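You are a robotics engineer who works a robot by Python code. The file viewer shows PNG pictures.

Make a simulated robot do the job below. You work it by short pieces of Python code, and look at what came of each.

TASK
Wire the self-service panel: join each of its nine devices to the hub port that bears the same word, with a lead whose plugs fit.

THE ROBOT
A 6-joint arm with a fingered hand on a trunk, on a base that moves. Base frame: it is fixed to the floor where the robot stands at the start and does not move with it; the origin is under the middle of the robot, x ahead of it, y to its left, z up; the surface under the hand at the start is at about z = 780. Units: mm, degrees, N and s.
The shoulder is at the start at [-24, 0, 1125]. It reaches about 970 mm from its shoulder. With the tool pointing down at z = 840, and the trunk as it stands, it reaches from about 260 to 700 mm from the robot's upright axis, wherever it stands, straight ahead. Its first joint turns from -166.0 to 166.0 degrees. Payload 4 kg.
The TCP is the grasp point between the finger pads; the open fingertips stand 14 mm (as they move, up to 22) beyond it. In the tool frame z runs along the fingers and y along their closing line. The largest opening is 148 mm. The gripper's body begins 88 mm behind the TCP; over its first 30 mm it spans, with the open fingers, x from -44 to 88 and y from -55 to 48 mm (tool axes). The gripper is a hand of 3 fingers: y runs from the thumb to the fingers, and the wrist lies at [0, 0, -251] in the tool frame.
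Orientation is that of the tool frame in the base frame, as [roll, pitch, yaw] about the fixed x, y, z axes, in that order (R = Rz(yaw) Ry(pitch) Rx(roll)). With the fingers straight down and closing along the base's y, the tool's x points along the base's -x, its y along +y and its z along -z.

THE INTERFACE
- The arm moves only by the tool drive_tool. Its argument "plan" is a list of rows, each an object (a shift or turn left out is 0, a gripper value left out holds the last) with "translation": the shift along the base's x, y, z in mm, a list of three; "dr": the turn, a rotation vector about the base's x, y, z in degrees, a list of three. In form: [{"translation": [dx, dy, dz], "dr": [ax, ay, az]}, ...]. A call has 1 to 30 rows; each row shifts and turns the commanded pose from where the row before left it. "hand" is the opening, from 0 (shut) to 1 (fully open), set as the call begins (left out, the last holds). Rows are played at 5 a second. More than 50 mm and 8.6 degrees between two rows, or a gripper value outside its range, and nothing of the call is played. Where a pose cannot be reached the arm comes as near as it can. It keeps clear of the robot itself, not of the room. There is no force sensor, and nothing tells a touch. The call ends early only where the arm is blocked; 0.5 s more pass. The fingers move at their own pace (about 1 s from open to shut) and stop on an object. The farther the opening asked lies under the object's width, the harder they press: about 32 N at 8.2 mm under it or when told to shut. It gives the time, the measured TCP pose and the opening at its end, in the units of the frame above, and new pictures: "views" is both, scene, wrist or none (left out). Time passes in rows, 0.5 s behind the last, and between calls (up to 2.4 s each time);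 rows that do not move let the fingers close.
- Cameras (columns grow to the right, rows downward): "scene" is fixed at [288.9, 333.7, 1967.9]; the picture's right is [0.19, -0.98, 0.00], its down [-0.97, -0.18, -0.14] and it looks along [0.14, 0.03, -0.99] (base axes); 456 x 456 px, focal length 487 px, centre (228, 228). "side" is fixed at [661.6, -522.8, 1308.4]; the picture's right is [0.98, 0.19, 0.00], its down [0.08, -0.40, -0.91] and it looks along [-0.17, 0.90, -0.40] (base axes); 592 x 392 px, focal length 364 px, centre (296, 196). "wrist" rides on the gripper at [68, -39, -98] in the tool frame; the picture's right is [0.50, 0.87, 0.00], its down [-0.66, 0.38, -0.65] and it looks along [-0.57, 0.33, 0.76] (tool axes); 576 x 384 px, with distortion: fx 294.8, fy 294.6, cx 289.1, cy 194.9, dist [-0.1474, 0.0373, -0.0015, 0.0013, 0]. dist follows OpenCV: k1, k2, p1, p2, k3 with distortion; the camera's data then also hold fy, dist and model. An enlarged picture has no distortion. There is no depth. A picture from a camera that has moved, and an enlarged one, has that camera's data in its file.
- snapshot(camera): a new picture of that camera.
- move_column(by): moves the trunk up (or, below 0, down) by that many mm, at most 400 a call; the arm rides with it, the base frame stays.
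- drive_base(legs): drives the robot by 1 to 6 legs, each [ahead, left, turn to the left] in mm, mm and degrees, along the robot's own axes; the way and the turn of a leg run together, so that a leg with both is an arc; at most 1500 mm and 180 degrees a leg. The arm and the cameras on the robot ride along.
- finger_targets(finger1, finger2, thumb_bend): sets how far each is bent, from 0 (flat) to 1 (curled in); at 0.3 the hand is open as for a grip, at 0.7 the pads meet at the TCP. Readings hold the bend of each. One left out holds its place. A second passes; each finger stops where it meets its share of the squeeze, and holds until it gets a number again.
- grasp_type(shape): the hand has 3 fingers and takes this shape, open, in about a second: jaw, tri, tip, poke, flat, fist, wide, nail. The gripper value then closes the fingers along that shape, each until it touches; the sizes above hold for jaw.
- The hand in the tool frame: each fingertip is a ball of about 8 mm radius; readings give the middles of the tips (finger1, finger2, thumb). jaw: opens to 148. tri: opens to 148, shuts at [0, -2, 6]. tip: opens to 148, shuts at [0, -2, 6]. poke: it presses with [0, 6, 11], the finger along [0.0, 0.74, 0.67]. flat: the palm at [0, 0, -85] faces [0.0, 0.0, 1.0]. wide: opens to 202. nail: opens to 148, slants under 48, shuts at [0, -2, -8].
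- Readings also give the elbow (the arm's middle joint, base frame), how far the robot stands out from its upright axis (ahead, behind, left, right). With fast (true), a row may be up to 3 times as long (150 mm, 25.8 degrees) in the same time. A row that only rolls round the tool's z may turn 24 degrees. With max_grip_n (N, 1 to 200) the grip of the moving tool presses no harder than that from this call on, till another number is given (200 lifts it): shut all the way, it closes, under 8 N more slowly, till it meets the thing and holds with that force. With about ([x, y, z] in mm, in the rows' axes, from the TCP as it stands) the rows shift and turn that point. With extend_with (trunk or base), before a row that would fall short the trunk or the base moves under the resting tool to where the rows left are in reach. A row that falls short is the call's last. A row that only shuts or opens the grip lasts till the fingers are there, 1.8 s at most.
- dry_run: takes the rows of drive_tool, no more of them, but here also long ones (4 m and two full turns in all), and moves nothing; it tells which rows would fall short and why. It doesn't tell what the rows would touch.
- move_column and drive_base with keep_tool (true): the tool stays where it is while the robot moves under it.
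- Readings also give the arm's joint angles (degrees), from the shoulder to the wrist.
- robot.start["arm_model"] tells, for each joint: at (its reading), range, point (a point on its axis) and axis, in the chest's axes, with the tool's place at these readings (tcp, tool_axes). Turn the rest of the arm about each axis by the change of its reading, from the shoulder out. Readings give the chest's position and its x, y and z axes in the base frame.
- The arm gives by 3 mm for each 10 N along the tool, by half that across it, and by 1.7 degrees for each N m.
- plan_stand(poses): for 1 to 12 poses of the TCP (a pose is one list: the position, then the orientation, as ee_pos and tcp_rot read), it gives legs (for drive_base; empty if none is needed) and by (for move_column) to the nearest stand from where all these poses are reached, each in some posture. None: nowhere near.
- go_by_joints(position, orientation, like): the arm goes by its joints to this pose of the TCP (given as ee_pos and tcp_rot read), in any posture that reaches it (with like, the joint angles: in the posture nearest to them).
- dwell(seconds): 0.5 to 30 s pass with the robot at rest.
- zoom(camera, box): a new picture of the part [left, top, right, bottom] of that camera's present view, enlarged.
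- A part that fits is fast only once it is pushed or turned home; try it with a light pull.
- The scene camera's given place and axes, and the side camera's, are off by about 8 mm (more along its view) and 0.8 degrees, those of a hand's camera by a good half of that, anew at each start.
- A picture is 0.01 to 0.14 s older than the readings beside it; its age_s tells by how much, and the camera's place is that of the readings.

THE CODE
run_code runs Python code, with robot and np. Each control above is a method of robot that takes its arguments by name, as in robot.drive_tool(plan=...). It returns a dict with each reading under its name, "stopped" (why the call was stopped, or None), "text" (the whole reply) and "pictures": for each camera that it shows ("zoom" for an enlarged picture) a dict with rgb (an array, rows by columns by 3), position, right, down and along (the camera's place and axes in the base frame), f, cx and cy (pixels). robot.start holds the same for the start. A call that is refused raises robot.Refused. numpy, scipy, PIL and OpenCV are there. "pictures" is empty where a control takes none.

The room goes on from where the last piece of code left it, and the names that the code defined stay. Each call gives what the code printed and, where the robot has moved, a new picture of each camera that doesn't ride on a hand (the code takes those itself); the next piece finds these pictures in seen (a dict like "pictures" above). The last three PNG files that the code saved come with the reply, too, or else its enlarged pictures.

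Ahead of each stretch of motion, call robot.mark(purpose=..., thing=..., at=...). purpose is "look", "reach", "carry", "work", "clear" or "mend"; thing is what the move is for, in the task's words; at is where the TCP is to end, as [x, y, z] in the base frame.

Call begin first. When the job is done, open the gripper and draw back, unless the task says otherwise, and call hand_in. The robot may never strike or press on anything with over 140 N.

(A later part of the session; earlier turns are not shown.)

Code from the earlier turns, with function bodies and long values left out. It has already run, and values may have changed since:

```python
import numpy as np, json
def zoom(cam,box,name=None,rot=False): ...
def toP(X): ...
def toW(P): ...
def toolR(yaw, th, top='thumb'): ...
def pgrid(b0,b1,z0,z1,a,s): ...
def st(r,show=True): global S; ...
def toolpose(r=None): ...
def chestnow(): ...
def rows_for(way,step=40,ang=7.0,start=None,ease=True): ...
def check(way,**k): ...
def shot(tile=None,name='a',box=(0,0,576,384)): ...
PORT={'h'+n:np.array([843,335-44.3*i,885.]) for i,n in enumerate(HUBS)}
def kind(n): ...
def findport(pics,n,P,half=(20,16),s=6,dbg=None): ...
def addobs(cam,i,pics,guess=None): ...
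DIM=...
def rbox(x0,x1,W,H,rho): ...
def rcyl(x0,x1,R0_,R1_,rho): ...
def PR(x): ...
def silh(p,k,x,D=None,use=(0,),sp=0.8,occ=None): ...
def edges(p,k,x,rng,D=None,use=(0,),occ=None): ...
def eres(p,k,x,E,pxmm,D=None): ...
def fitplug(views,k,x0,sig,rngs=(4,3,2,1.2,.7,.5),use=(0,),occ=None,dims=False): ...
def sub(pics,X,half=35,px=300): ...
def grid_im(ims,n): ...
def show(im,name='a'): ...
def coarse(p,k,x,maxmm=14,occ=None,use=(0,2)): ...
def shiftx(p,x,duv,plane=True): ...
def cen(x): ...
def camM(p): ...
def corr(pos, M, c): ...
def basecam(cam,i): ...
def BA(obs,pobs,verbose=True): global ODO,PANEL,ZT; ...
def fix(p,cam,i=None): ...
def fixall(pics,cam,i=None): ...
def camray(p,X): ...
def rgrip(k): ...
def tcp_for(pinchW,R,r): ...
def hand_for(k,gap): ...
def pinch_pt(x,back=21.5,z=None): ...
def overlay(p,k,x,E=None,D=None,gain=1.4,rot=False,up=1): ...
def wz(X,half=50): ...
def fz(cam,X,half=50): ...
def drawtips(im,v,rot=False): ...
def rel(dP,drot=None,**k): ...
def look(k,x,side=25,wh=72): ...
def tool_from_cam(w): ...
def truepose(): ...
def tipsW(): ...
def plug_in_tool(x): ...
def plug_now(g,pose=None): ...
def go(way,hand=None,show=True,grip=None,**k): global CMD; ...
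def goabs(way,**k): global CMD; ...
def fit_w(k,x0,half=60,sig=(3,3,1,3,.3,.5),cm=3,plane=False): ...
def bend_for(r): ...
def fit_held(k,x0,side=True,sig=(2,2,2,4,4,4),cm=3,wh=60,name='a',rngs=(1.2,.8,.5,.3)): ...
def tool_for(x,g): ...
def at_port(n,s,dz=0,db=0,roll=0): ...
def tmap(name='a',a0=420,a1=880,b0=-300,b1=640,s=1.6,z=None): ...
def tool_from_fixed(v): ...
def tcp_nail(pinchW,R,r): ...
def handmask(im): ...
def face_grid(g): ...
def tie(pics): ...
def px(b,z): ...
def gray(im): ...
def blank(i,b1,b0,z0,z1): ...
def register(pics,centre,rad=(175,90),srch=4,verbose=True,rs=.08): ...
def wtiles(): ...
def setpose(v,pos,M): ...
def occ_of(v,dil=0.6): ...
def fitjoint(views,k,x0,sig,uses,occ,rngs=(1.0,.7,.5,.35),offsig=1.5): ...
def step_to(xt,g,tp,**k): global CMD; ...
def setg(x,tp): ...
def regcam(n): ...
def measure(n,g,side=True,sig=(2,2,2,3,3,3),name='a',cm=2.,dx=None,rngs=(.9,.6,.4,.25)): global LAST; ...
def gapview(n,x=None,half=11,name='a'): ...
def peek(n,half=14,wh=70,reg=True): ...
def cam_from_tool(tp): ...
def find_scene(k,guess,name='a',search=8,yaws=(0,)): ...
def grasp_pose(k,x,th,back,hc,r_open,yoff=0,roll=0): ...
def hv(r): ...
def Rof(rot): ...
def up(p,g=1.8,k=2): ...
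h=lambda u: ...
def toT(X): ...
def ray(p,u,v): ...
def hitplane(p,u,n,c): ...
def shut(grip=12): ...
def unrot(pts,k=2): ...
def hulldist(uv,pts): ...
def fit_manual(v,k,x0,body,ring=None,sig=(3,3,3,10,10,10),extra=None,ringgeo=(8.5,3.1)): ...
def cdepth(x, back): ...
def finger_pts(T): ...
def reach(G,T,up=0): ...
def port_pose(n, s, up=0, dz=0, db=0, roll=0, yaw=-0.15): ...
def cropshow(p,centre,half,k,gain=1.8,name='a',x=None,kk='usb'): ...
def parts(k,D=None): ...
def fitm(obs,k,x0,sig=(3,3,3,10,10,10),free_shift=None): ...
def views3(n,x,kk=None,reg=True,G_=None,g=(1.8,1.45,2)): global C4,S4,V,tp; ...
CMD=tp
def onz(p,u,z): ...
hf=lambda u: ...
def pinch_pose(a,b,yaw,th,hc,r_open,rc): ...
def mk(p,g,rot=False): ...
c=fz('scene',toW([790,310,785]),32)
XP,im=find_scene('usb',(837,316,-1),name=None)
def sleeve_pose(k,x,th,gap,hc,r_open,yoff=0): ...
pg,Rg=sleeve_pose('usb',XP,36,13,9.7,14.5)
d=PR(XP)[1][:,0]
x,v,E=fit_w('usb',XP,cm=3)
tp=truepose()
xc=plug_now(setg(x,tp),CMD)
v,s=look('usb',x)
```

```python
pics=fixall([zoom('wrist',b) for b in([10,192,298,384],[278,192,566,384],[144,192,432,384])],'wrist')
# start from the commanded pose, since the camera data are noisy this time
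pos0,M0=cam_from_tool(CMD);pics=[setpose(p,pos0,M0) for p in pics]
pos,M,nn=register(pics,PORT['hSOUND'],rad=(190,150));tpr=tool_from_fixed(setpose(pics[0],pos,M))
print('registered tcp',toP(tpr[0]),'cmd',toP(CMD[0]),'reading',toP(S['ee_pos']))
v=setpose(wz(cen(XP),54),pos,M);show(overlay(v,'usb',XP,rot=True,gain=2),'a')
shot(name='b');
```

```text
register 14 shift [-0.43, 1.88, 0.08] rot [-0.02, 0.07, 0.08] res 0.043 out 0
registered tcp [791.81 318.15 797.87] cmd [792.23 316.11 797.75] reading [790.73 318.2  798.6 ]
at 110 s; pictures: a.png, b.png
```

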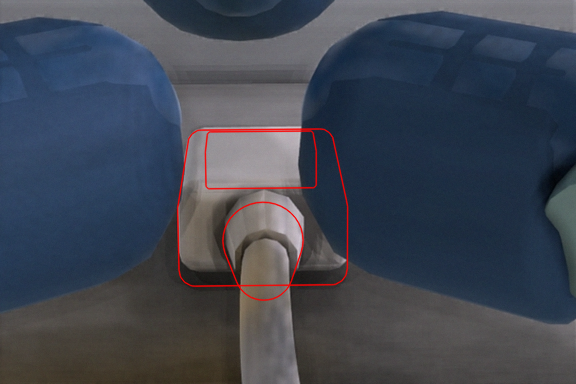

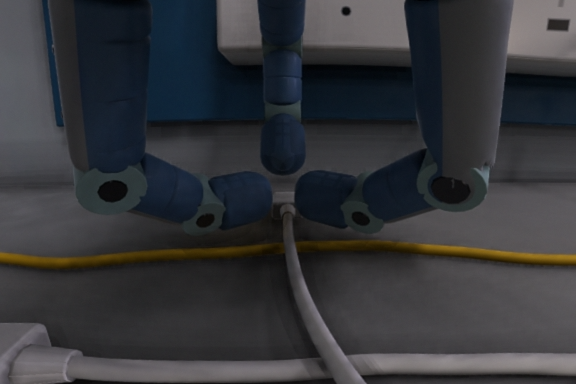

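```python
CMD=tpr
way=[pinch_pose(793,315.8,5,36,14.2,14.5,14.5),pinch_pose(799,316.2,6,36,11,14.5,14.5),pinch_pose(802.5,316.5,6,36,9.7,14.5,14.5)]
go(way,step=4,ang=3)
def regnow(n='hSOUND',boxes=([10,192,298,384],[278,192,566,384],[144,192,432,384])):
    pics=fixall([zoom('wrist',b) for b in boxes],'wrist');pos0,M0=cam_from_tool(CMD);pics=[setpose(p,pos0,M0) for p in pics]
    pos,M,nn=register(pics,PORT[n],rad=(190,150));t=tool_from_fixed(setpose(pics[0],pos,M));print('tcp',toP(t[0]),'minus cmd',toP(t[0]-CMD[0]));return pos,M,t
pos,M,tpr=regnow()
xg=np.array([837,318,783.8,4,0,0.])
v=setpose(wz(cen(xg),60),pos,M);s=fz('side',cen(xg),18)
show(grid_im([overlay(v,'usb',xg,rot=True,gain=2),drawtips(overlay(s,'usb',xg,gain=1.8),s)],2),'a');print(S['fingertips'])
```

```text
t 112.3 P [812.06 318.91 786.83] q [-13.6, 23.2, 0.0, 90.2, -22.9, 18.7, -34.5] bend [0.72, 0.71, 0.6] err [-0.95, 1.3, 0.08] [-0.4, -0.01, -0.06]
register: too few 0
tcp [813.01 317.6  786.75] minus cmd [0. 0. 0.]
[[11.8, 6.3, -8.6], [-12.9, 8.0, -7.7], [-0.1, -14.5, -7.5]]
at 112 s; pictures: scene, side, a.png
```

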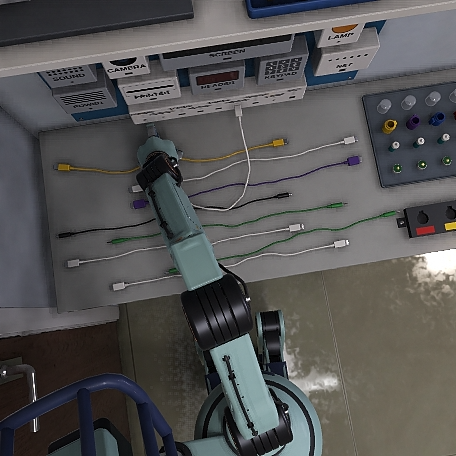

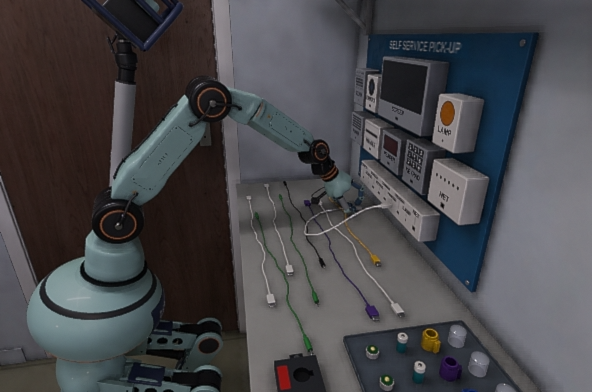

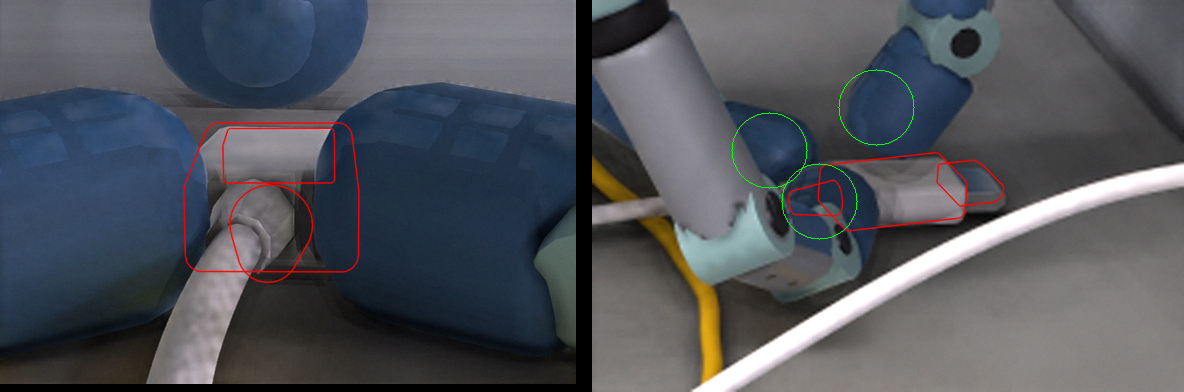

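```python
shut(12)
pos,M=cam_from_tool(CMD)
v=setpose(wz(cen(xg),60),pos,M);s=fz('side',cen(xg),18)
show(grid_im([np.ascontiguousarray(up(v,2,1)[::-1,::-1]),drawtips(up(s,1.8,1),s)],2),'a')
```

```text
t 113.0 tips [[10.2, 6.4, -8.1], [-6.1, 3.2, -6.6], [0.2, -11.8, -8.6]] [0.73, 0.75, 0.61] None
at 113 s; pictures: scene, side, a.png
```

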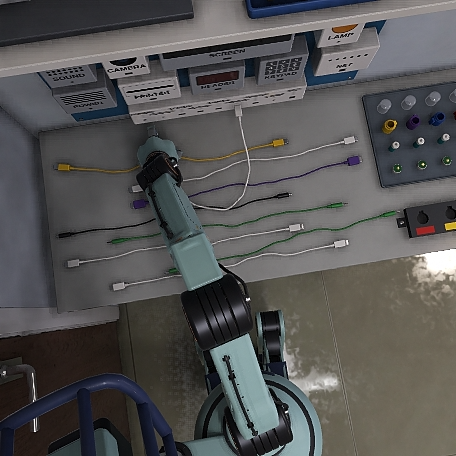

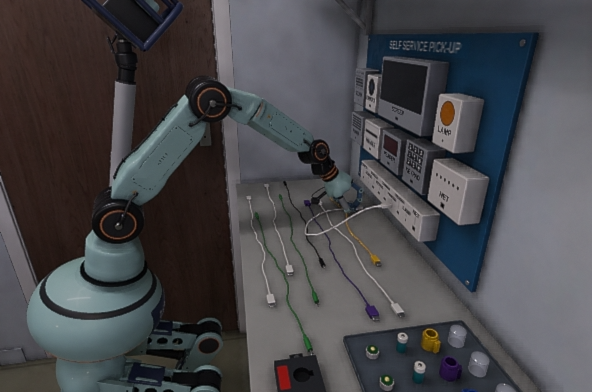

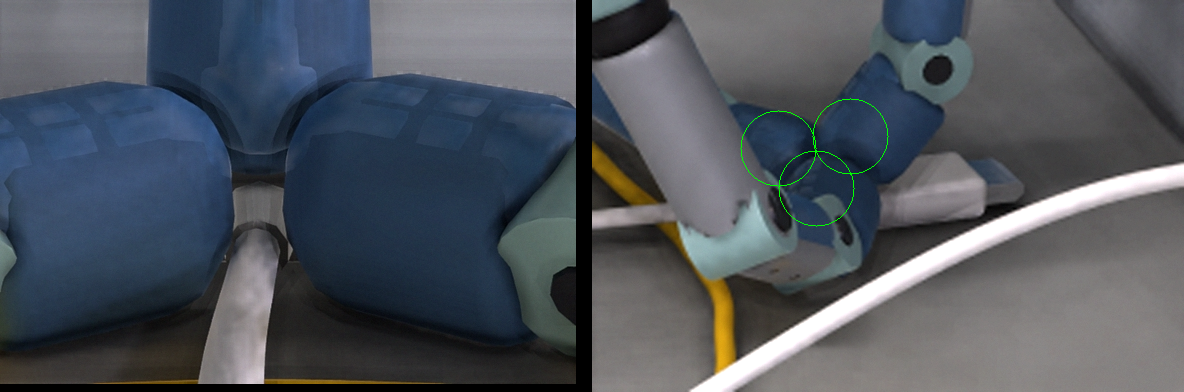

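```python
robot.mark(purpose='carry',thing='white lead plug to the PRINTER device',at=[float(a) for a in toW(PORT['PRINTER']-[45,0,-3])])
go([(CMD[0]+toW([-8,-1,5]),CMD[1]),(CMD[0]+toW([-30,-3,24]),CMD[1])],step=8);print(S['fingertips'])
xg=np.array([812,317,808,6,0,0.])
pos,M=cam_from_tool(CMD)
v=setpose(wz(cen(xg),60),pos,M);s=fz('side',cen(xg),18);c=fz('scene',cen(xg),18)
show(grid_im([np.ascontiguousarray(up(v,2,1)[::-1,::-1]),overlay(s,'usb',xg,gain=1.8)],2),'a');show(overlay(c,'usb',xg),'b')
```

```text
t 114.5 P [782.9  313.35 810.41] q [-14.1, 17.4, 0.0, 96.3, -24.4, 18.6, -32.6] bend [0.74, 0.76, 0.62] err [-0.11, -1.25, -0.35] [-0.39, -0.14, -0.09]
[[8.2, 7.2, -7.1], [-4.8, 2.5, -10.2], [0.2, -10.7, -8.2]]
at 115 s; pictures: scene, side, a.png, b.png
```

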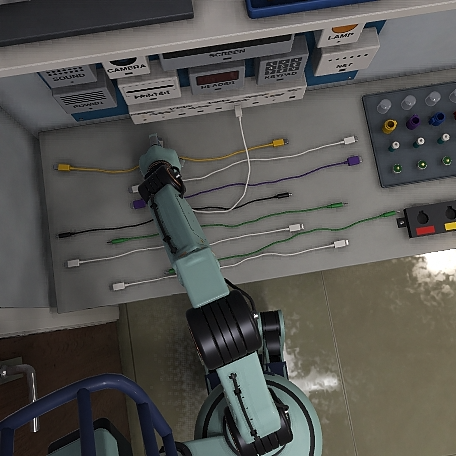

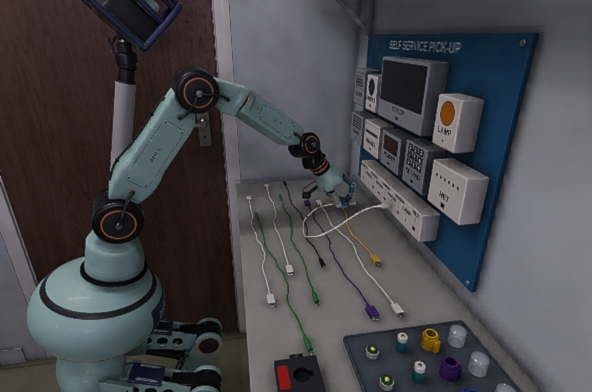

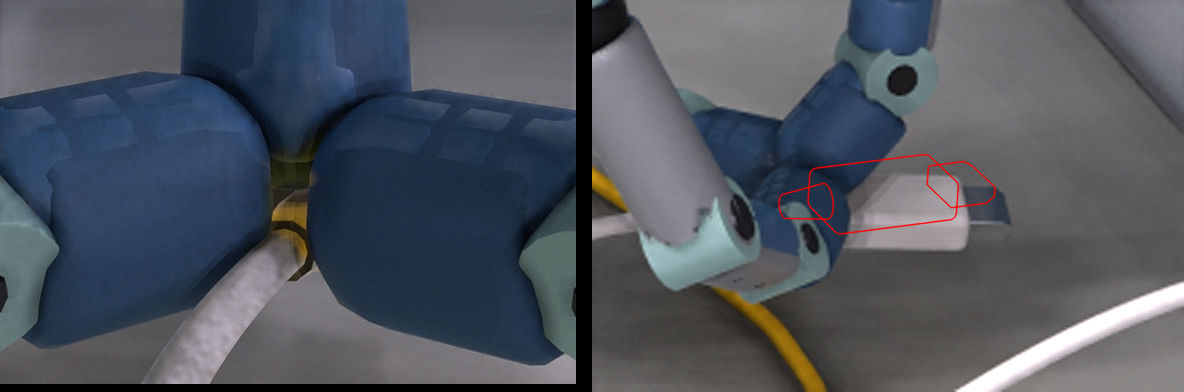

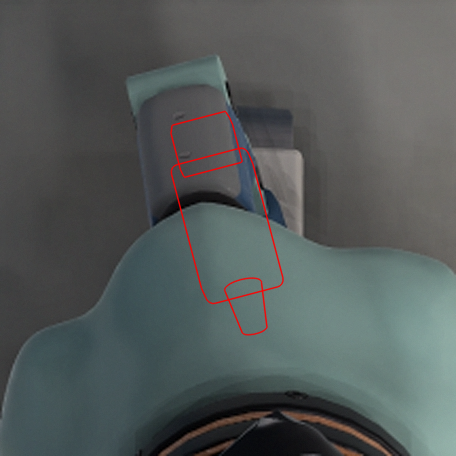

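```python
ctr=toW([808,309,805])
S4=cropshow(fz('side',ctr,10),ctr,(170,110),3,1.9,'a');C4=cropshow(fz('scene',ctr,10),ctr,(130,130),3,1.7,'b')
```

```text
at 115 s; pictures: a.png, b.png
```

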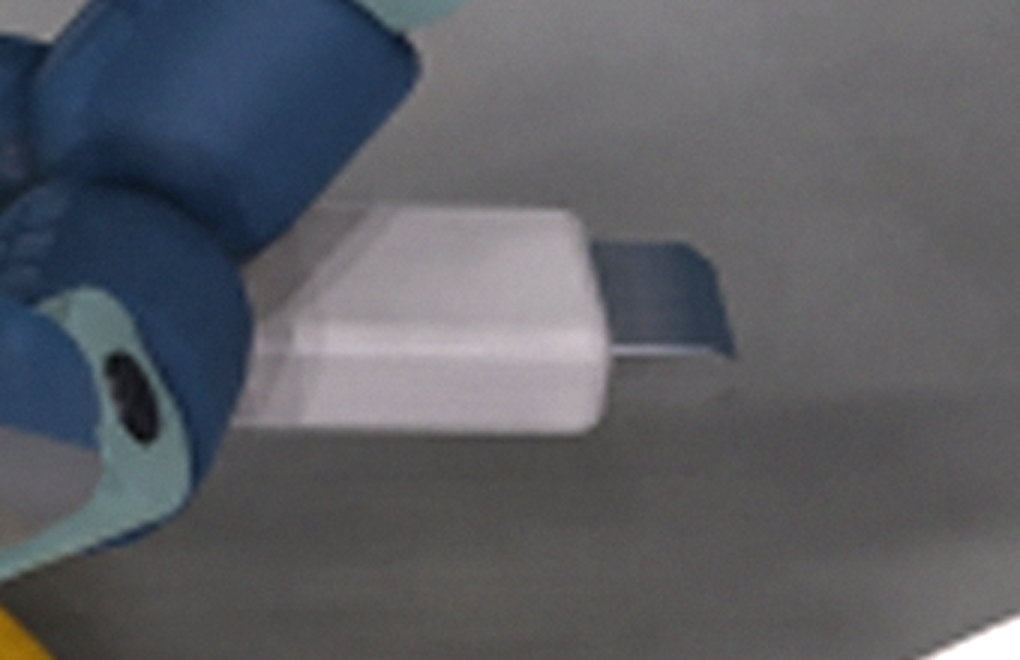

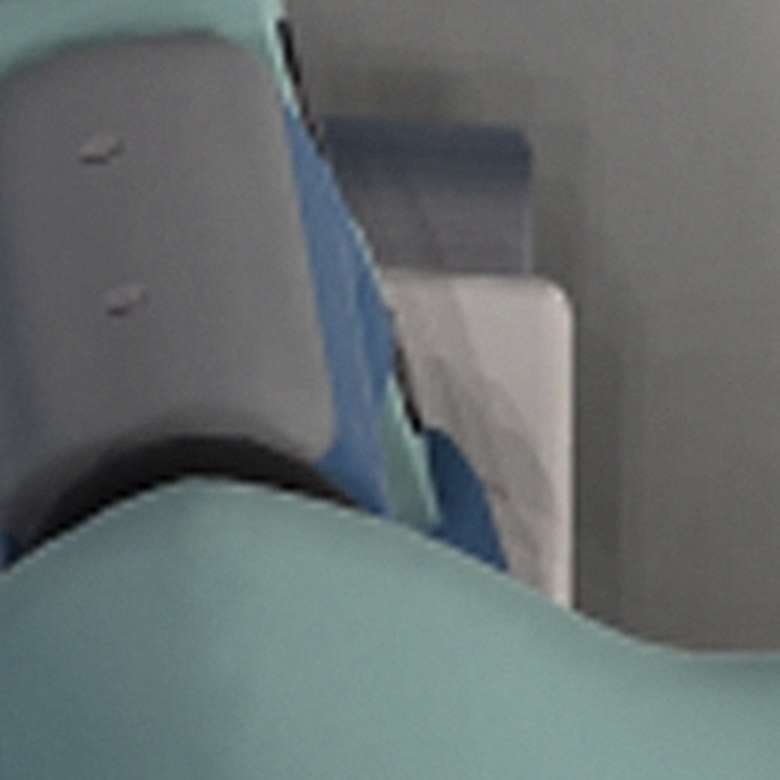

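```python
obs=[(S4,0,[(330,206),(450,208),(555,210),(580,220),(596,270),(610,340),(608,400),(595,428),(560,435),(400,432),(245,428)],.2),
(S4,1,[(600,241),(680,243),(714,262),(725,310),(737,360),(700,400),(630,403)],.3),
(C4,0,[(400,268),(470,272),(540,277),(566,292),(573,330),(574,450),(573,590)],.2),
(C4,1,[(340,117),(430,121),(515,127),(532,160),(533,250)],.3)]
x=fitm(obs,'usb',[812,309,805,-8,0,15],sig=(5,5,5,15,15,20),free_shift=[(S4,.4),(C4,.4)])
show(grid_im([overlay(S4,'usb',x,gain=1.8,up=.7),overlay(C4,'usb',x,gain=1.45,up=.6)],2),'b')
G=setg(x,CMD);T=np.array(S['fingertips']);print((T-G[0])@G[1]);print('theta eff',np.degrees(np.arcsin(G[1][2,0])),reach(G,T,0))
```

```text
fit [812.85 306.82 806.37  -7.93  -1.83  13.04   0.12  -0.04   0.01   0.11] sd [0.37 0.44 0.52 0.67 0.62 1.29] 
 res [-0.2, -0.4, -0.6, -0.3, 0.2, -1.2, 1.2, -0.2, 0.2, -0.2, -0.9, 0.8, 0.6, 0.7, 0.2, -0.2, -0.0, 0.8, -0.0, 0.0, -0.2, -0.5, 0.2, 0.5, 0.2, 0.1, 0.3, 0.1, -0.4, -0.3]
[[-40.15  13.17   3.92]
 [-32.63   6.24  13.73]
 [-37.67  -5.86   8.11]]
theta eff 36.58955005913379 [-41.2, -59.6, -87.0, -33.6, -18.7, -17.5, -38.7, -45.8, -64.5]
at 115 s; pictures: b.png
```

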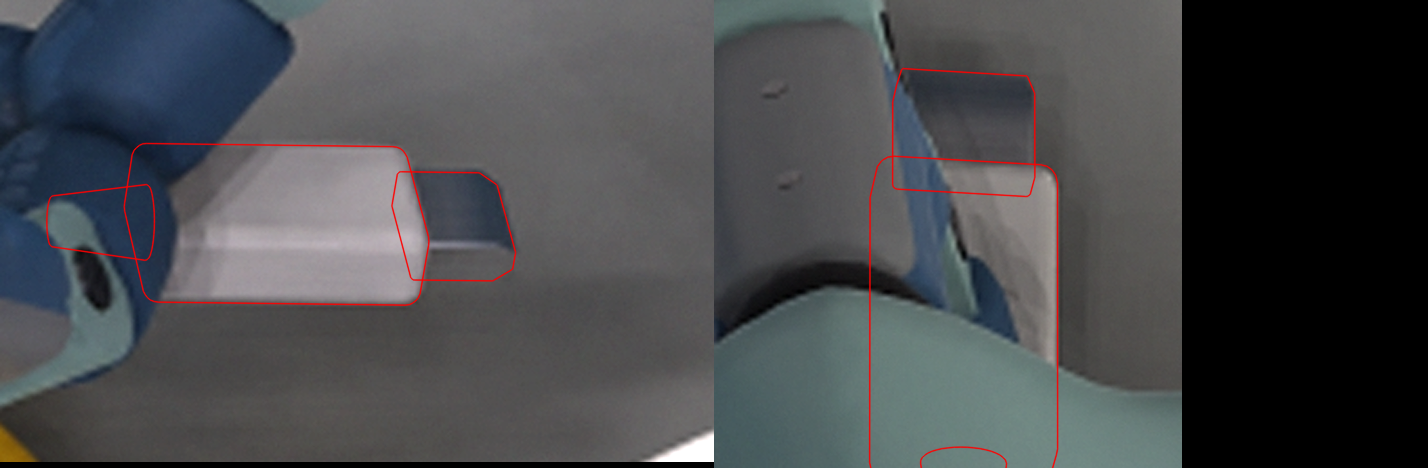

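```python
pt,Rt=tool_for(port_pose('PRINTER',14,0),G)
way=[tool_for(np.array([800,302,880,-5,-1,8.]),G),tool_for(np.array([805,294,965,-1,0,2.]),G),(pt,Rt)]
np.set_printoptions(precision=1);print(check(way,step=25,ang=4)[::2]);np.set_printoptions(precision=2)
go(way,step=24,ang=4);print(S['fingertips'])
x=views3('PRINTER',None,G_=G)
```

```text
[[ -14.3   16.1   96.3  -23.3   19.9  -34.5    0.   779.4  313.7  823.6  632.7  300.1 1026.8]
 [ -15.2   11.8   94.8  -23.    26.3  -38.6    0.   770.7  309.8  870.6  623.7  302.9 1074. ]
 [ -15.8    9.    90.9  -22.    33.2  -44.2    0.   769.7  304.2  918.4  621.7  303.6 1121.1]
 [ -16.2    7.8   84.9  -21.3   40.3  -49.9    0.   774.   298.8  965.7  624.6  304.3 1167.3]
 [ -16.2    9.1   77.9  -20.7   46.1  -53.8    0.   785.8  294.9  996.8  636.2  305.5 1198.1]]
t 116.8 P [784.93 294.09 996.93] q [-16.4, 9.0, 0.0, 77.8, -21.3, 46.4, -53.3] bend [0.72, 0.76, 0.63] err [-0.85, -0.8, 0.11] [-0.38, -0.11, -0.26]
[[11.7, 5.5, -6.6], [-4.1, 2.8, -9.5], [-0.3, -8.6, -8.9]]
register 102 shift [0.24, -1.25, -0.25] rot [-0.17, 0.17, 0.02] res 0.053 out 2
assumed [815.91 288.86 994.49  -0.23   0.22  -0.29] tip-port [-14.61  -1.68   0.22]
at 118 s; pictures: scene, side, b.png, a.png
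```

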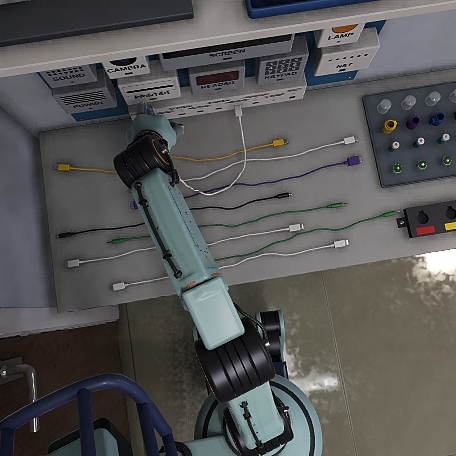

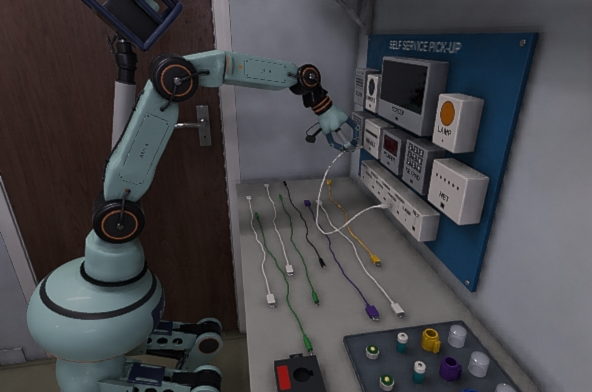

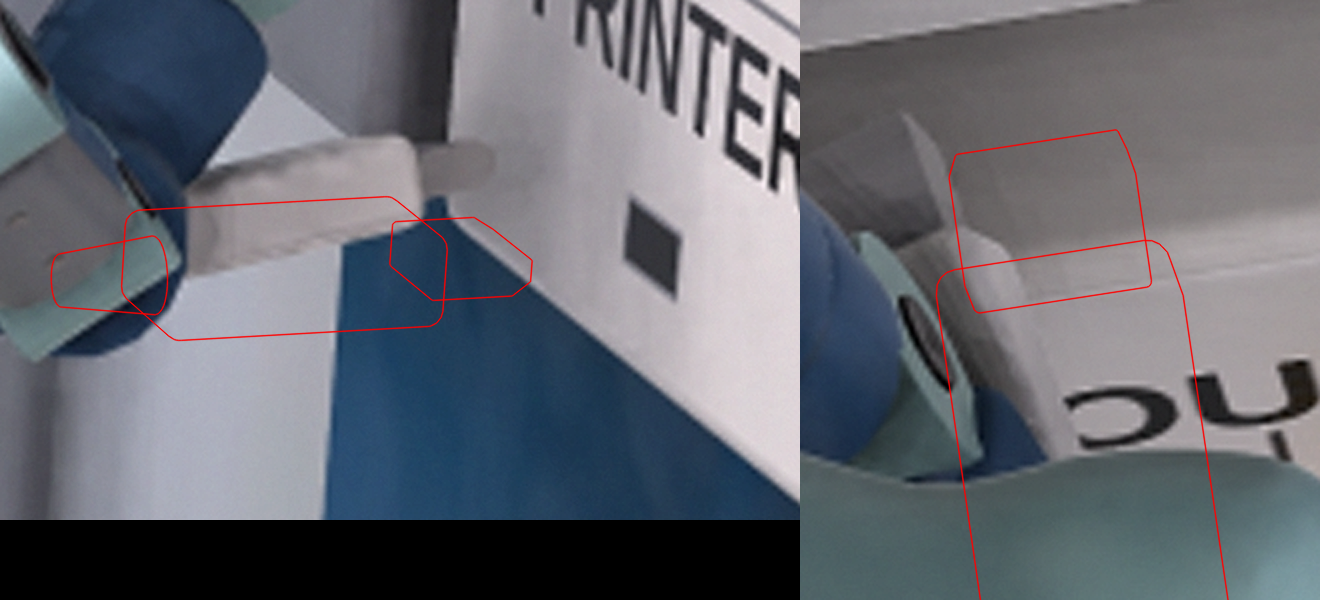

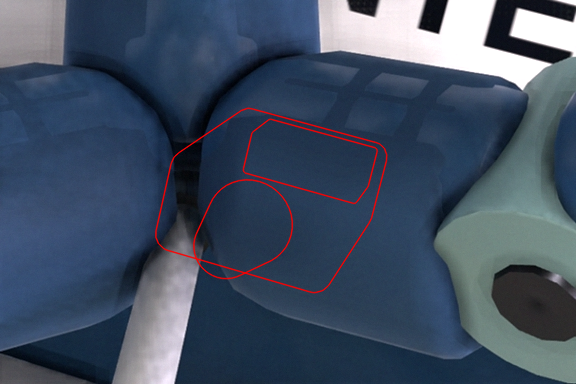

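```python
ctr=toW([812,297,999])
S4=cropshow(fz('side',ctr,10),ctr,(170,110),3,1.9,'a');C4=cropshow(fz('scene',ctr,10),ctr,(130,130),3,1.7,'b')
```

```text
at 118 s; pictures: a.png, b.png
```

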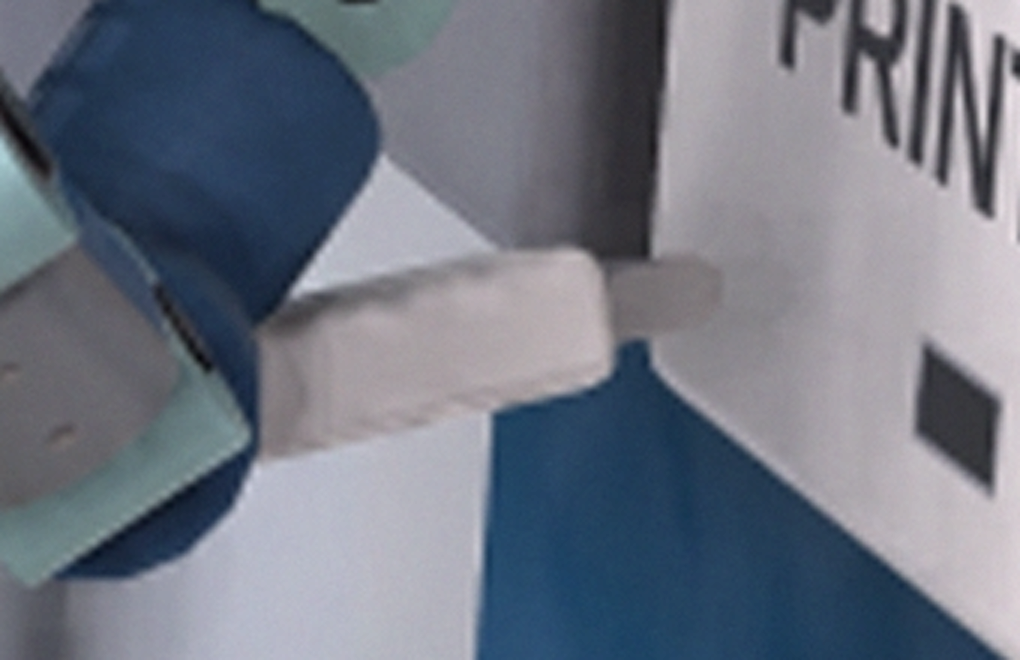

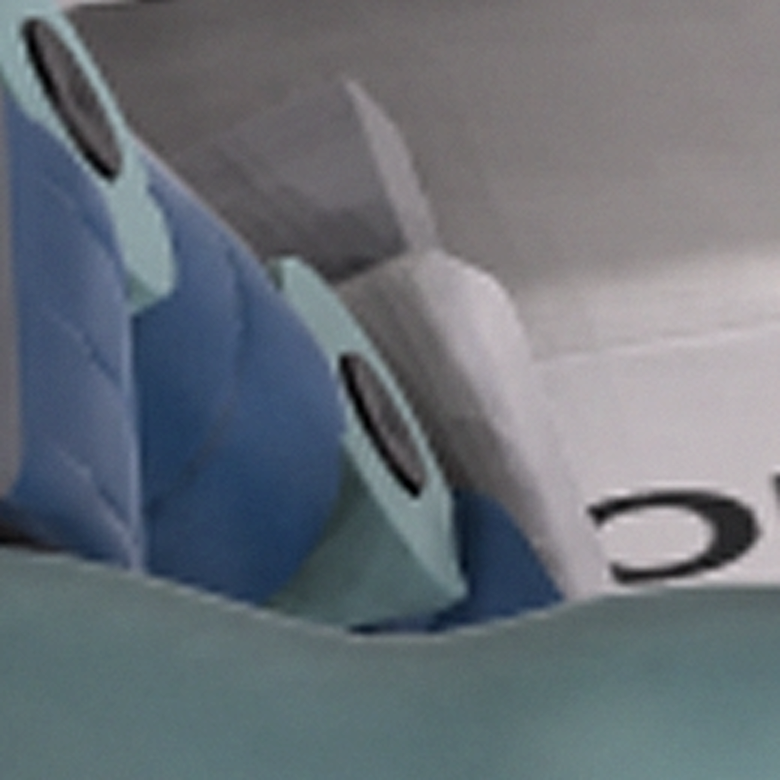

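```python
obs=[(S4,0,[(300,298),(400,273),(500,251),(570,247),(598,260),(610,310),(613,365),(600,380),(520,403),(400,431),(275,461)],.2),
(S4,1,[(625,260),(690,254),(718,268),(722,298),(695,326),(640,338)],.3),
(C4,0,[(350,282),(420,250),(465,262),(505,295),(540,380),(575,490),(605,585)],.2),
(C4,1,[(190,152),(270,115),(348,77),(390,118),(420,185),(438,240)],.3)]
x=fitm(obs,'usb',[816,298,999,12,7,-25],sig=(5,5,5,15,15,20),free_shift=[(S4,.4),(C4,.4)])
show(grid_im([overlay(S4,'usb',x,gain=1.8,up=.7),overlay(C4,'usb',x,gain=1.45,up=.6)],2),'b')
G=setg(x,tp);T=np.array(S['fingertips']);print((T-G[0])@G[1]);print('theta eff',np.degrees(np.arcsin(G[1][2,0])),reach(G,T,0))
pt,Rt=tool_for(port_pose('PRINTER',4,0),G);print(toP(Rt[:,2]));CMD=tp
np.set_printoptions(precision=1);print(check([(pt,Rt)],step=25,ang=6));np.set_printoptions(precision=2)
```

```text
fit [816.   299.88 998.9    9.4    5.92 -23.75   0.11  -0.04  -0.02   0.12] sd [0.37 0.43 0.46 0.74 0.59 0.83] 
 res [-0.1, 0.9, 1.1, -2.3, 0.4, 0.8, -0.4, 0.5, -0.3, -0.0, 0.8, 0.9, -0.7, -0.4, -0.4, 0.6, -0.5, -1.4, 0.4, 0.8, -1.0, 0.3, -0.1, -0.5, 0.0, -0.3, 0.5, -0.3, 0.1, 0.1]
[[-42.27   7.17   4.29]
 [-32.05  -3.54  11.09]
 [-38.68 -11.14   4.53]]
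theta eff 29.855848990652188 [-43.3, -57.6, -81.0, -33.0, -15.5, -10.0, -39.7, -50.3, -69.5]
[ 0.5   0.21 -0.84]
[[ -15.1    9.2   77.4  -17.5   46.4  -54.6    0.   786.3  292.8  996.6  639.1  297.8 1199.9]
 [ -13.2    9.8   75.7  -11.    47.4  -56.5    0.   788.2  291.9  996.2  646.6  284.3 1203.3]
 [ -11.3   10.5   74.1   -4.7   48.6  -58.1    0.   790.2  290.9  995.8  653.9  270.3 1205.5]
 [  -9.3   11.3   72.7    1.4   49.9  -59.3    0.   792.2  290.   995.4  660.8  256.  1206.5]
 [  -7.4   12.1   71.4    7.3   51.3  -60.3    0.   794.2  289.1  995.   667.4  241.6 1206.3]
 [  -6.7   12.4   71.     9.6   51.8  -60.7    0.   795.   288.8  994.8  669.9  235.7 1205.9]]
at 118 s; pictures: b.png
```

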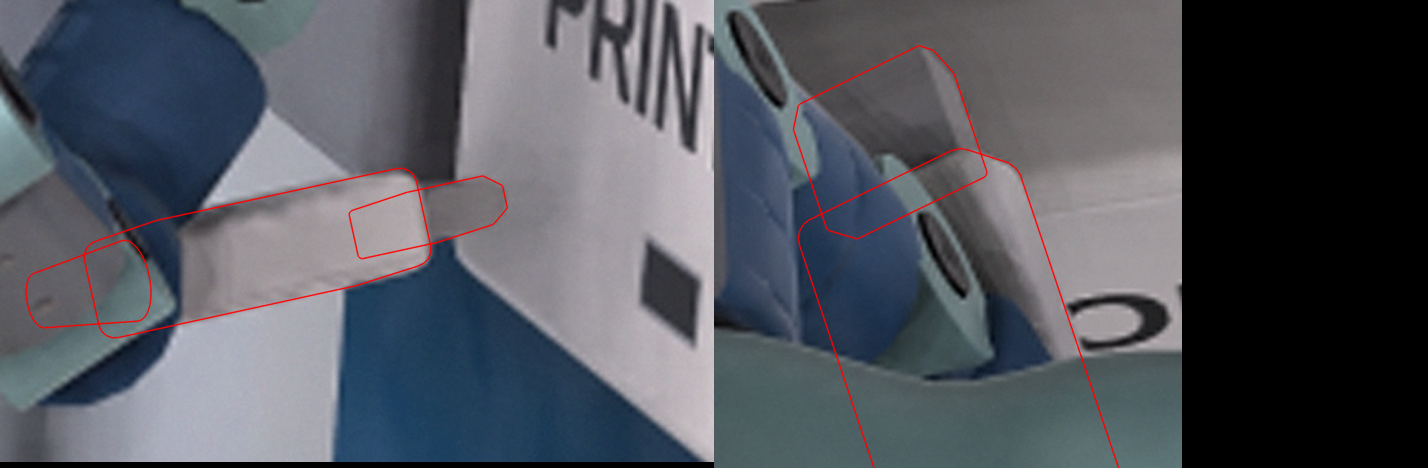

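```python
robot.mark(purpose='work',thing='white lead plug into the PRINTER device port',at=[float(a) for a in tool_for(port_pose('PRINTER',-9,2),G)[0]])
step_to(port_pose('PRINTER',5,2),G,tp,step=5,ang=4.5);print(S['fingertips'])
x=views3('PRINTER',None,G_=G)
```

```text
t 119.3 P [795.23 288.47 993.22] q [-6.9, 11.2, 0.0, 73.6, 9.7, 48.3, -61.4] bend [0.73, 0.76, 0.63] err [1.25, -0.3, -0.18] [-0.04, -0.15, 0.15]
[[9.2, 5.5, -6.6], [-4.7, 3.1, -10.3], [0.3, -9.4, -7.7]]
register 186 shift [-0.08, -0.02, 0.1] rot [-0.09, 0.06, -0.01] res 0.058 out 1
assumed [826.73 290.41 994.24   0.04   2.24  -0.03] tip-port [-3.79 -0.09  0.29]
at 119 s; pictures: scene, side, b.png, a.png
```

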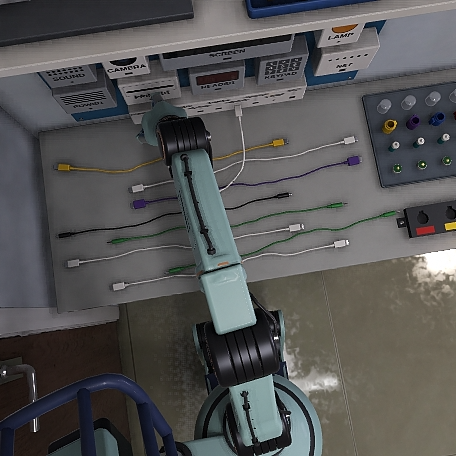

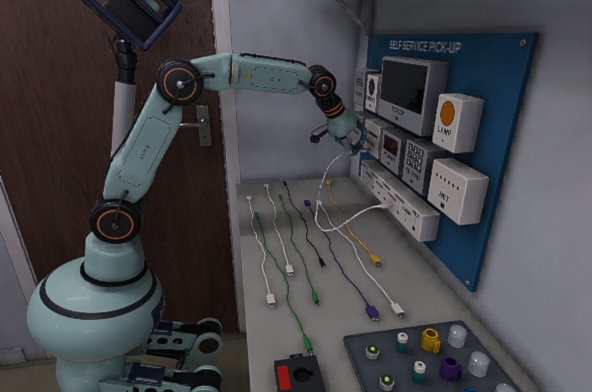

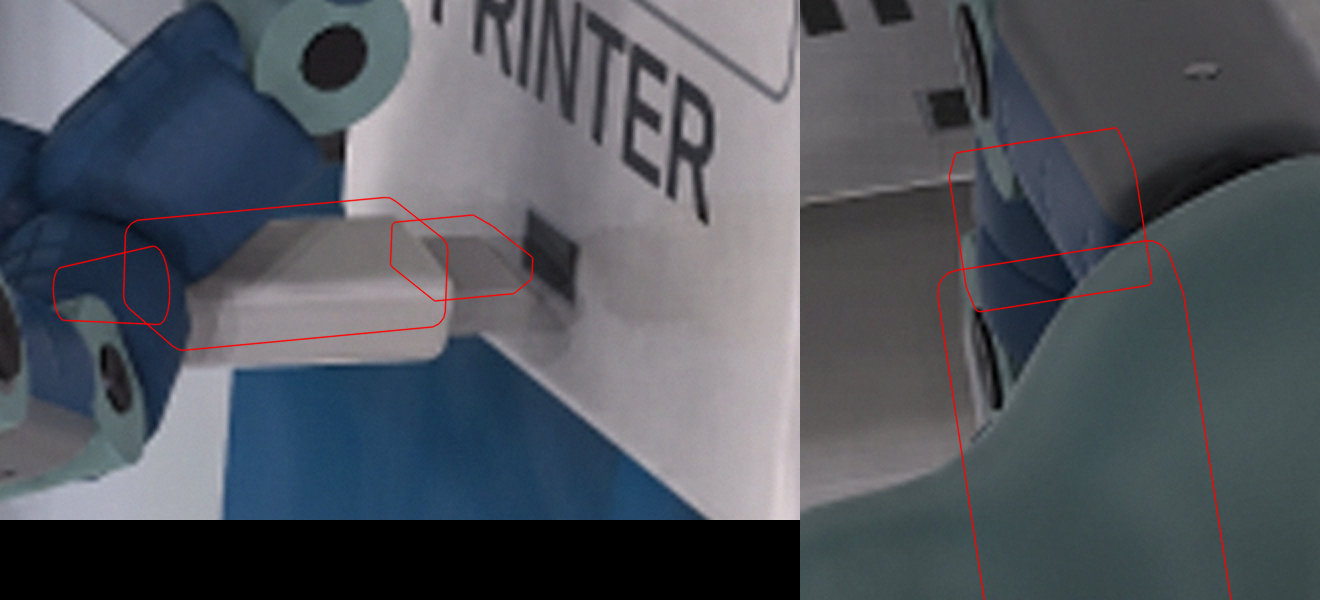

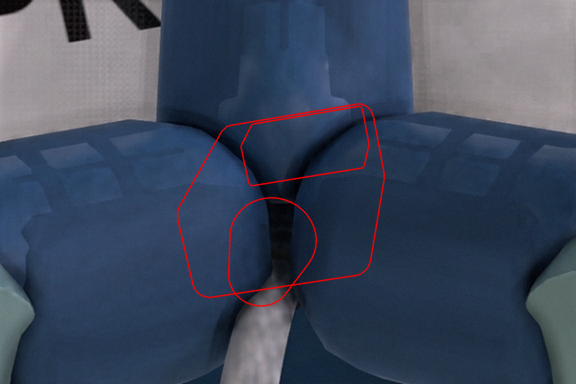

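```python
ctr=toW(PORT['PRINTER']+np.array([-8,0,-1.]))
ss=[fz('side',ctr,9) for i in range(4)]
s=dict(ss[0]);s['rgb']=np.mean([q['rgb'] for q in ss],0)
S4=cropshow(s,ctr,(250,150),2,1.9,'a')
im=np.clip((S4['rgb']-55)*5.0,0,255).astype(np.uint8);show(im,'b')
print(np.std([q['rgb'].astype(float) for q in ss],0).mean())
```

```text
0.603628028392277
at 119 s; pictures: a.png, b.png
```

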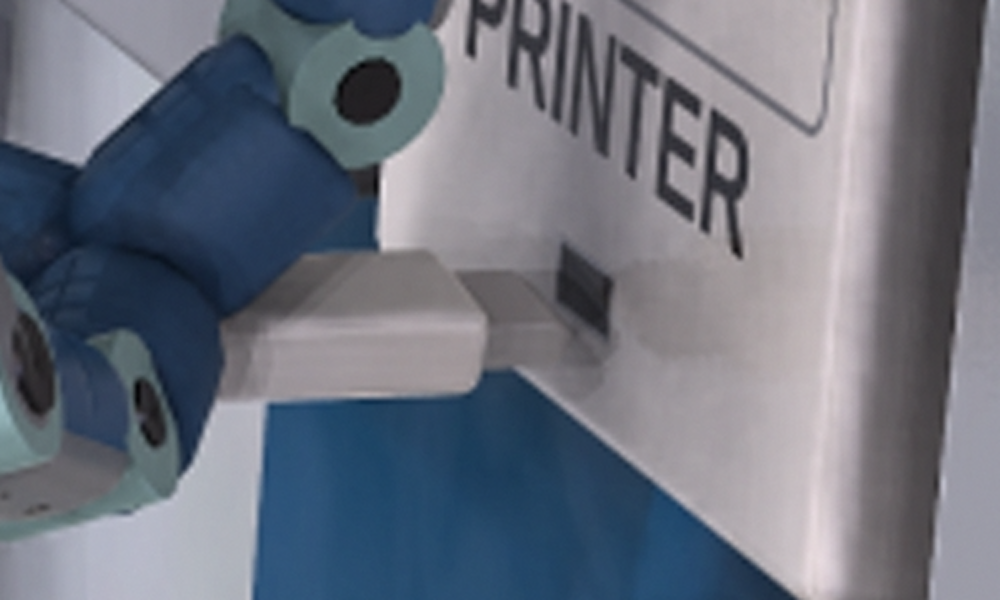

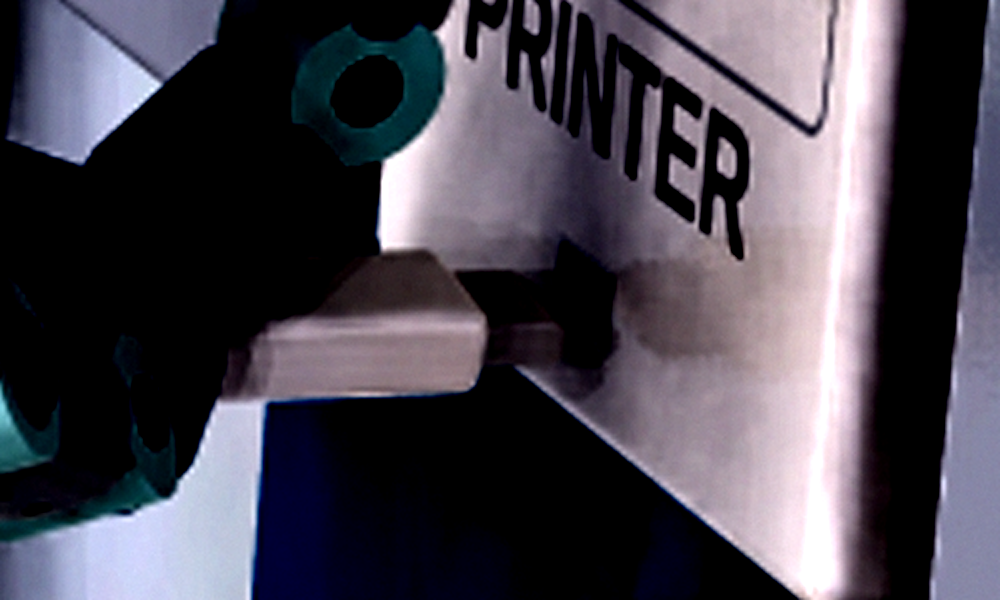

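```python
ctr=toW([822,296,995])
C4=cropshow(fz('scene',ctr,9),ctr,(110,150),3,2.2,'b')
```

```text
at 119 s; pictures: b.png
```

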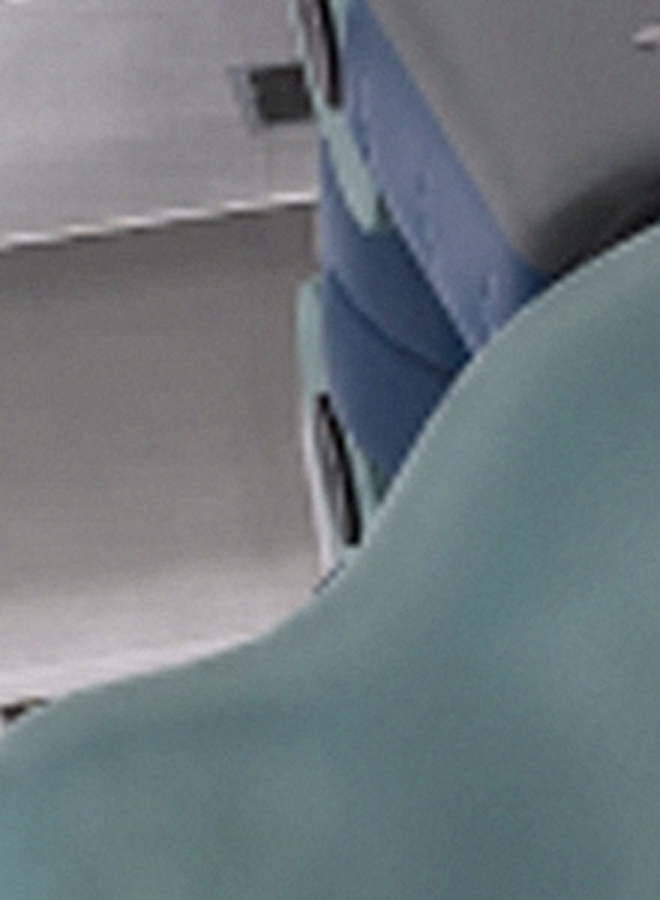

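```python
obs=[(S4,0,[(310,253),(370,251),(425,250),(450,272),(485,315),(487,350),(480,385),(465,394),(350,398),(230,401)],.2),
(S4,1,[(465,270),(512,270),(540,296),(577,338),(555,366),(490,369)],.35),
(C4,0,[(299,425),(304,465),(311,510),(319,565)],.15)]
x=fitm(obs,'usb',plug_now(G,tp),sig=(5,5,5,10,10,15),free_shift=[(S4,.3),(C4,.3)])
show(grid_im([overlay(S4,'usb',x,gain=1.8,up=.8),overlay(C4,'usb',x,gain=2,up=.55)],2),'b')
G=setg(x,tp);T=np.array(S['fingertips']);print((T-G[0])@G[1]);print('theta eff',np.degrees(np.arcsin(G[1][2,0])),reach(G,T,0))
t,R=PR(x);print('tip end - port',toP(t+9*R[:,0])-PORT['PRINTER'])
```

```text
fit [827.17 289.55 991.75   0.62  -1.74   8.54   0.02   0.    -0.     0.01] sd [0.38 0.34 0.36 1.59 0.72 1.12] 
 res [-0.2, 0.1, -0.1, -1.8, -1.6, 0.6, 0.6, -0.6, -0.2, -0.3, 1.3, 1.0, -0.2, 1.6, 0.7, 0.1, -0.2, -0.0, 0.0, 0.2]
[[-40.99   7.85   3.7 ]
 [-33.17  -0.69  12.57]
 [-39.57  -9.47   4.21]]
theta eff 33.85861158017516 [-42.0, -57.2, -81.9, -34.2, -17.5, -14.2, -40.6, -50.9, -71.6]
tip end - port [-3.34 -0.86 -2.83]
at 119 s; pictures: b.png
```

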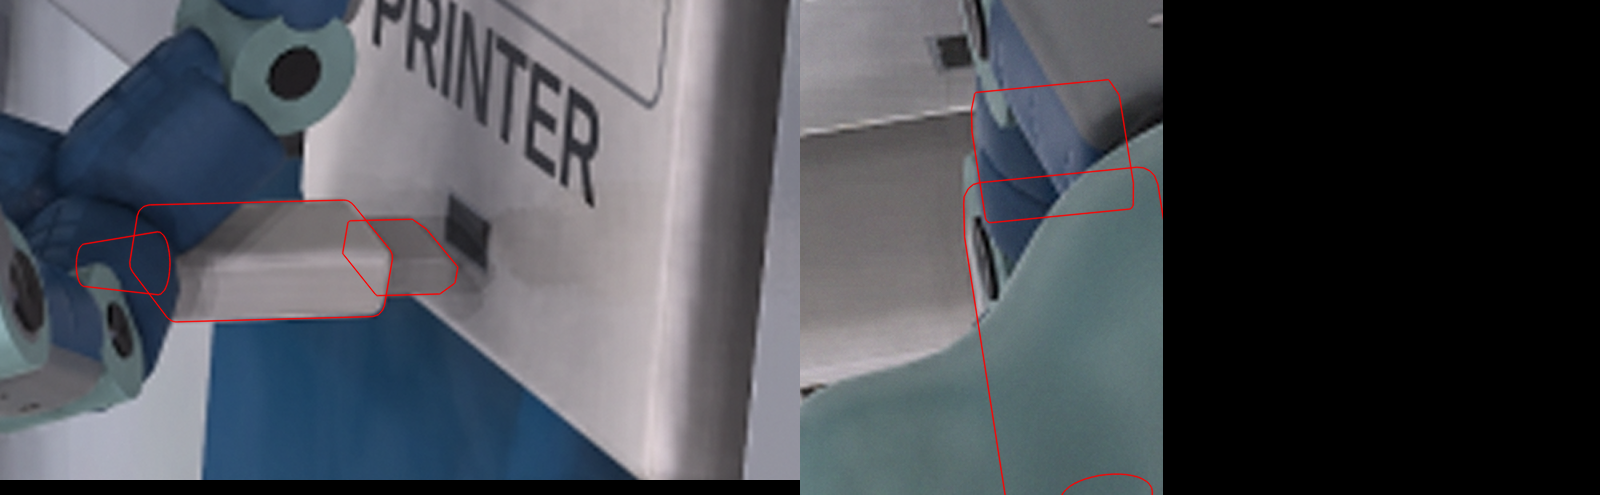

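```python
step_to(port_pose('PRINTER',1.6,0,roll=1.5),G,tp,step=2,ang=2.5);print(S['fingertips'])
x=views3('PRINTER',None,G_=G)
```

```text
t 120.5 P [796.92 290.18 995.48] q [-10.4, 10.9, 0.0, 73.8, -2.0, 47.2, -54.5] bend [0.73, 0.76, 0.63] err [0.04, 0.12, 0.3] [0.29, 0.11, -0.06]
[[7.7, 6.4, -6.6], [-4.7, 3.1, -10.3], [-0.2, -10.2, -7.8]]
register 176 shift [-0.08, -0.47, -0.48] rot [0.01, 0.07, -0.02] res 0.036 out 3
assumed [828.85 290.34 994.05  -0.13  -0.12   1.78] tip-port [-1.66 -0.19 -0.28]
at 120 s; pictures: scene, side, b.png, a.png
```

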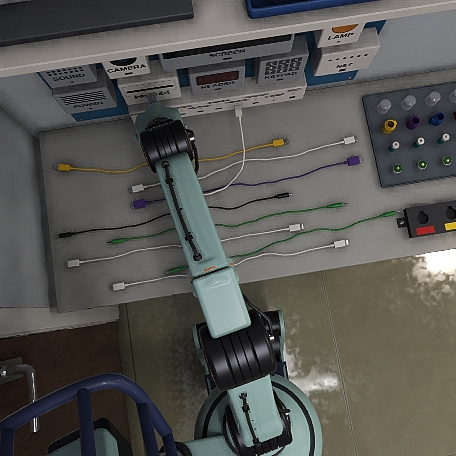

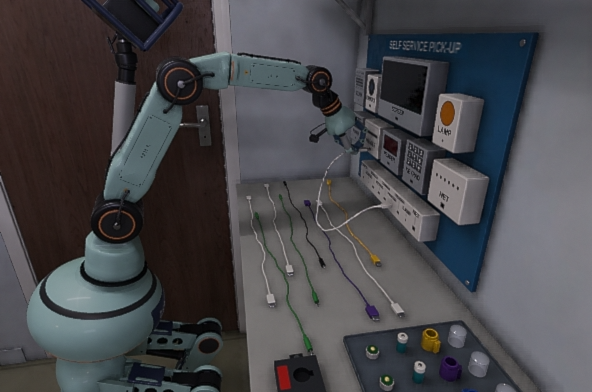

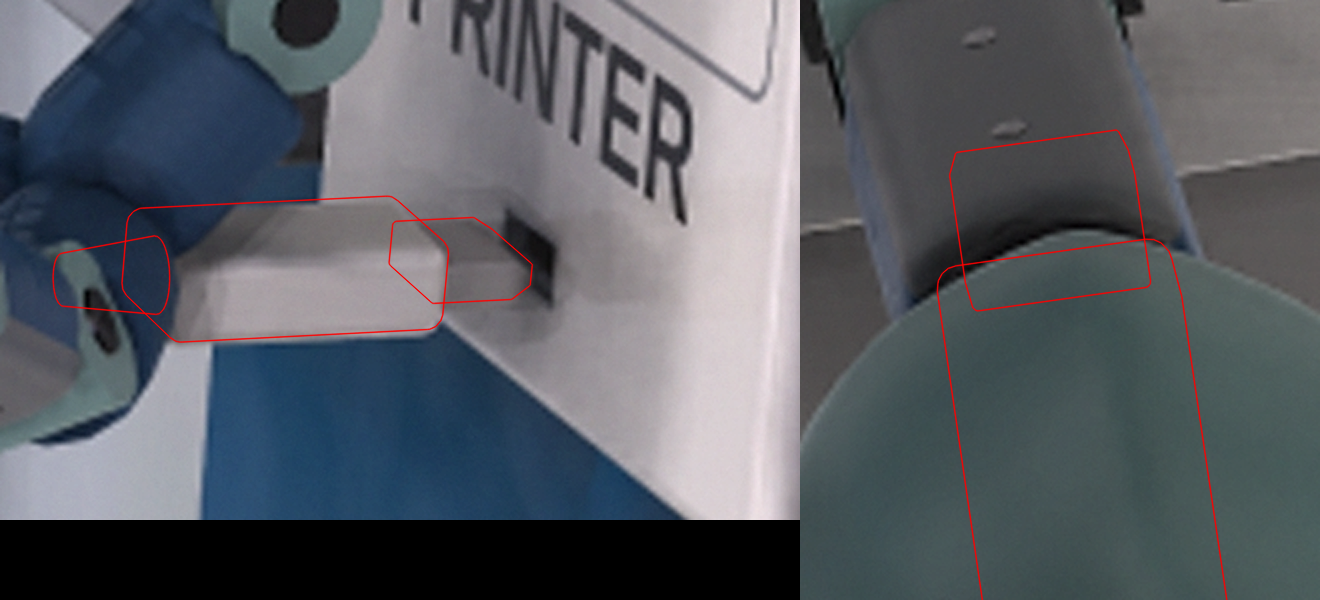

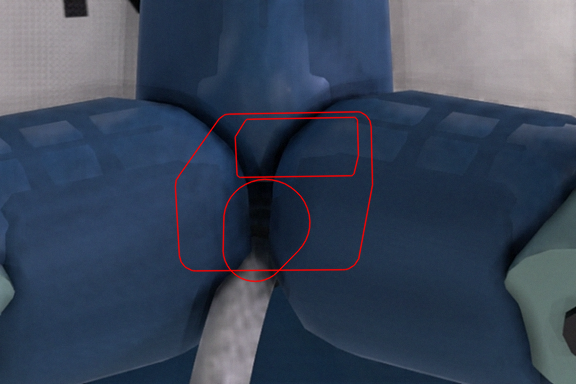

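```python
CMD=tp
go([(CMD[0]+toW([0.8,0.2,0.8]),CMD[1]),(CMD[0]+toW([6,0.2,0.8]),CMD[1])],step=2);print(S['fingertips'])
x=views3('PRINTER',None,G_=G);print('tcp-cmd',toP(tp[0]-CMD[0]))
```

```text
t 121.7 P [801.78 292.51 995.47] q [-10.4, 11.9, 0.0, 72.2, -1.9, 47.9, -54.6] bend [0.73, 0.76, 0.63] err [-1.04, 2.46, -0.32] [0.06, -0.04, 0.02]
[[7.5, 6.1, -7.7], [-4.4, 2.7, -9.9], [1.2, -8.8, -7.5]]
register 166 shift [-0.21, -1.81, 1.21] rot [0.07, -0.02, -0.0] res 0.035 out 2
assumed [833.56 291.15 995.57  -0.13  -0.15   1.82] tip-port [3.05 0.62 1.24]
tcp-cmd [-1.28  0.61  0.74]
at 122 s; pictures: scene, side, b.png, a.png
```

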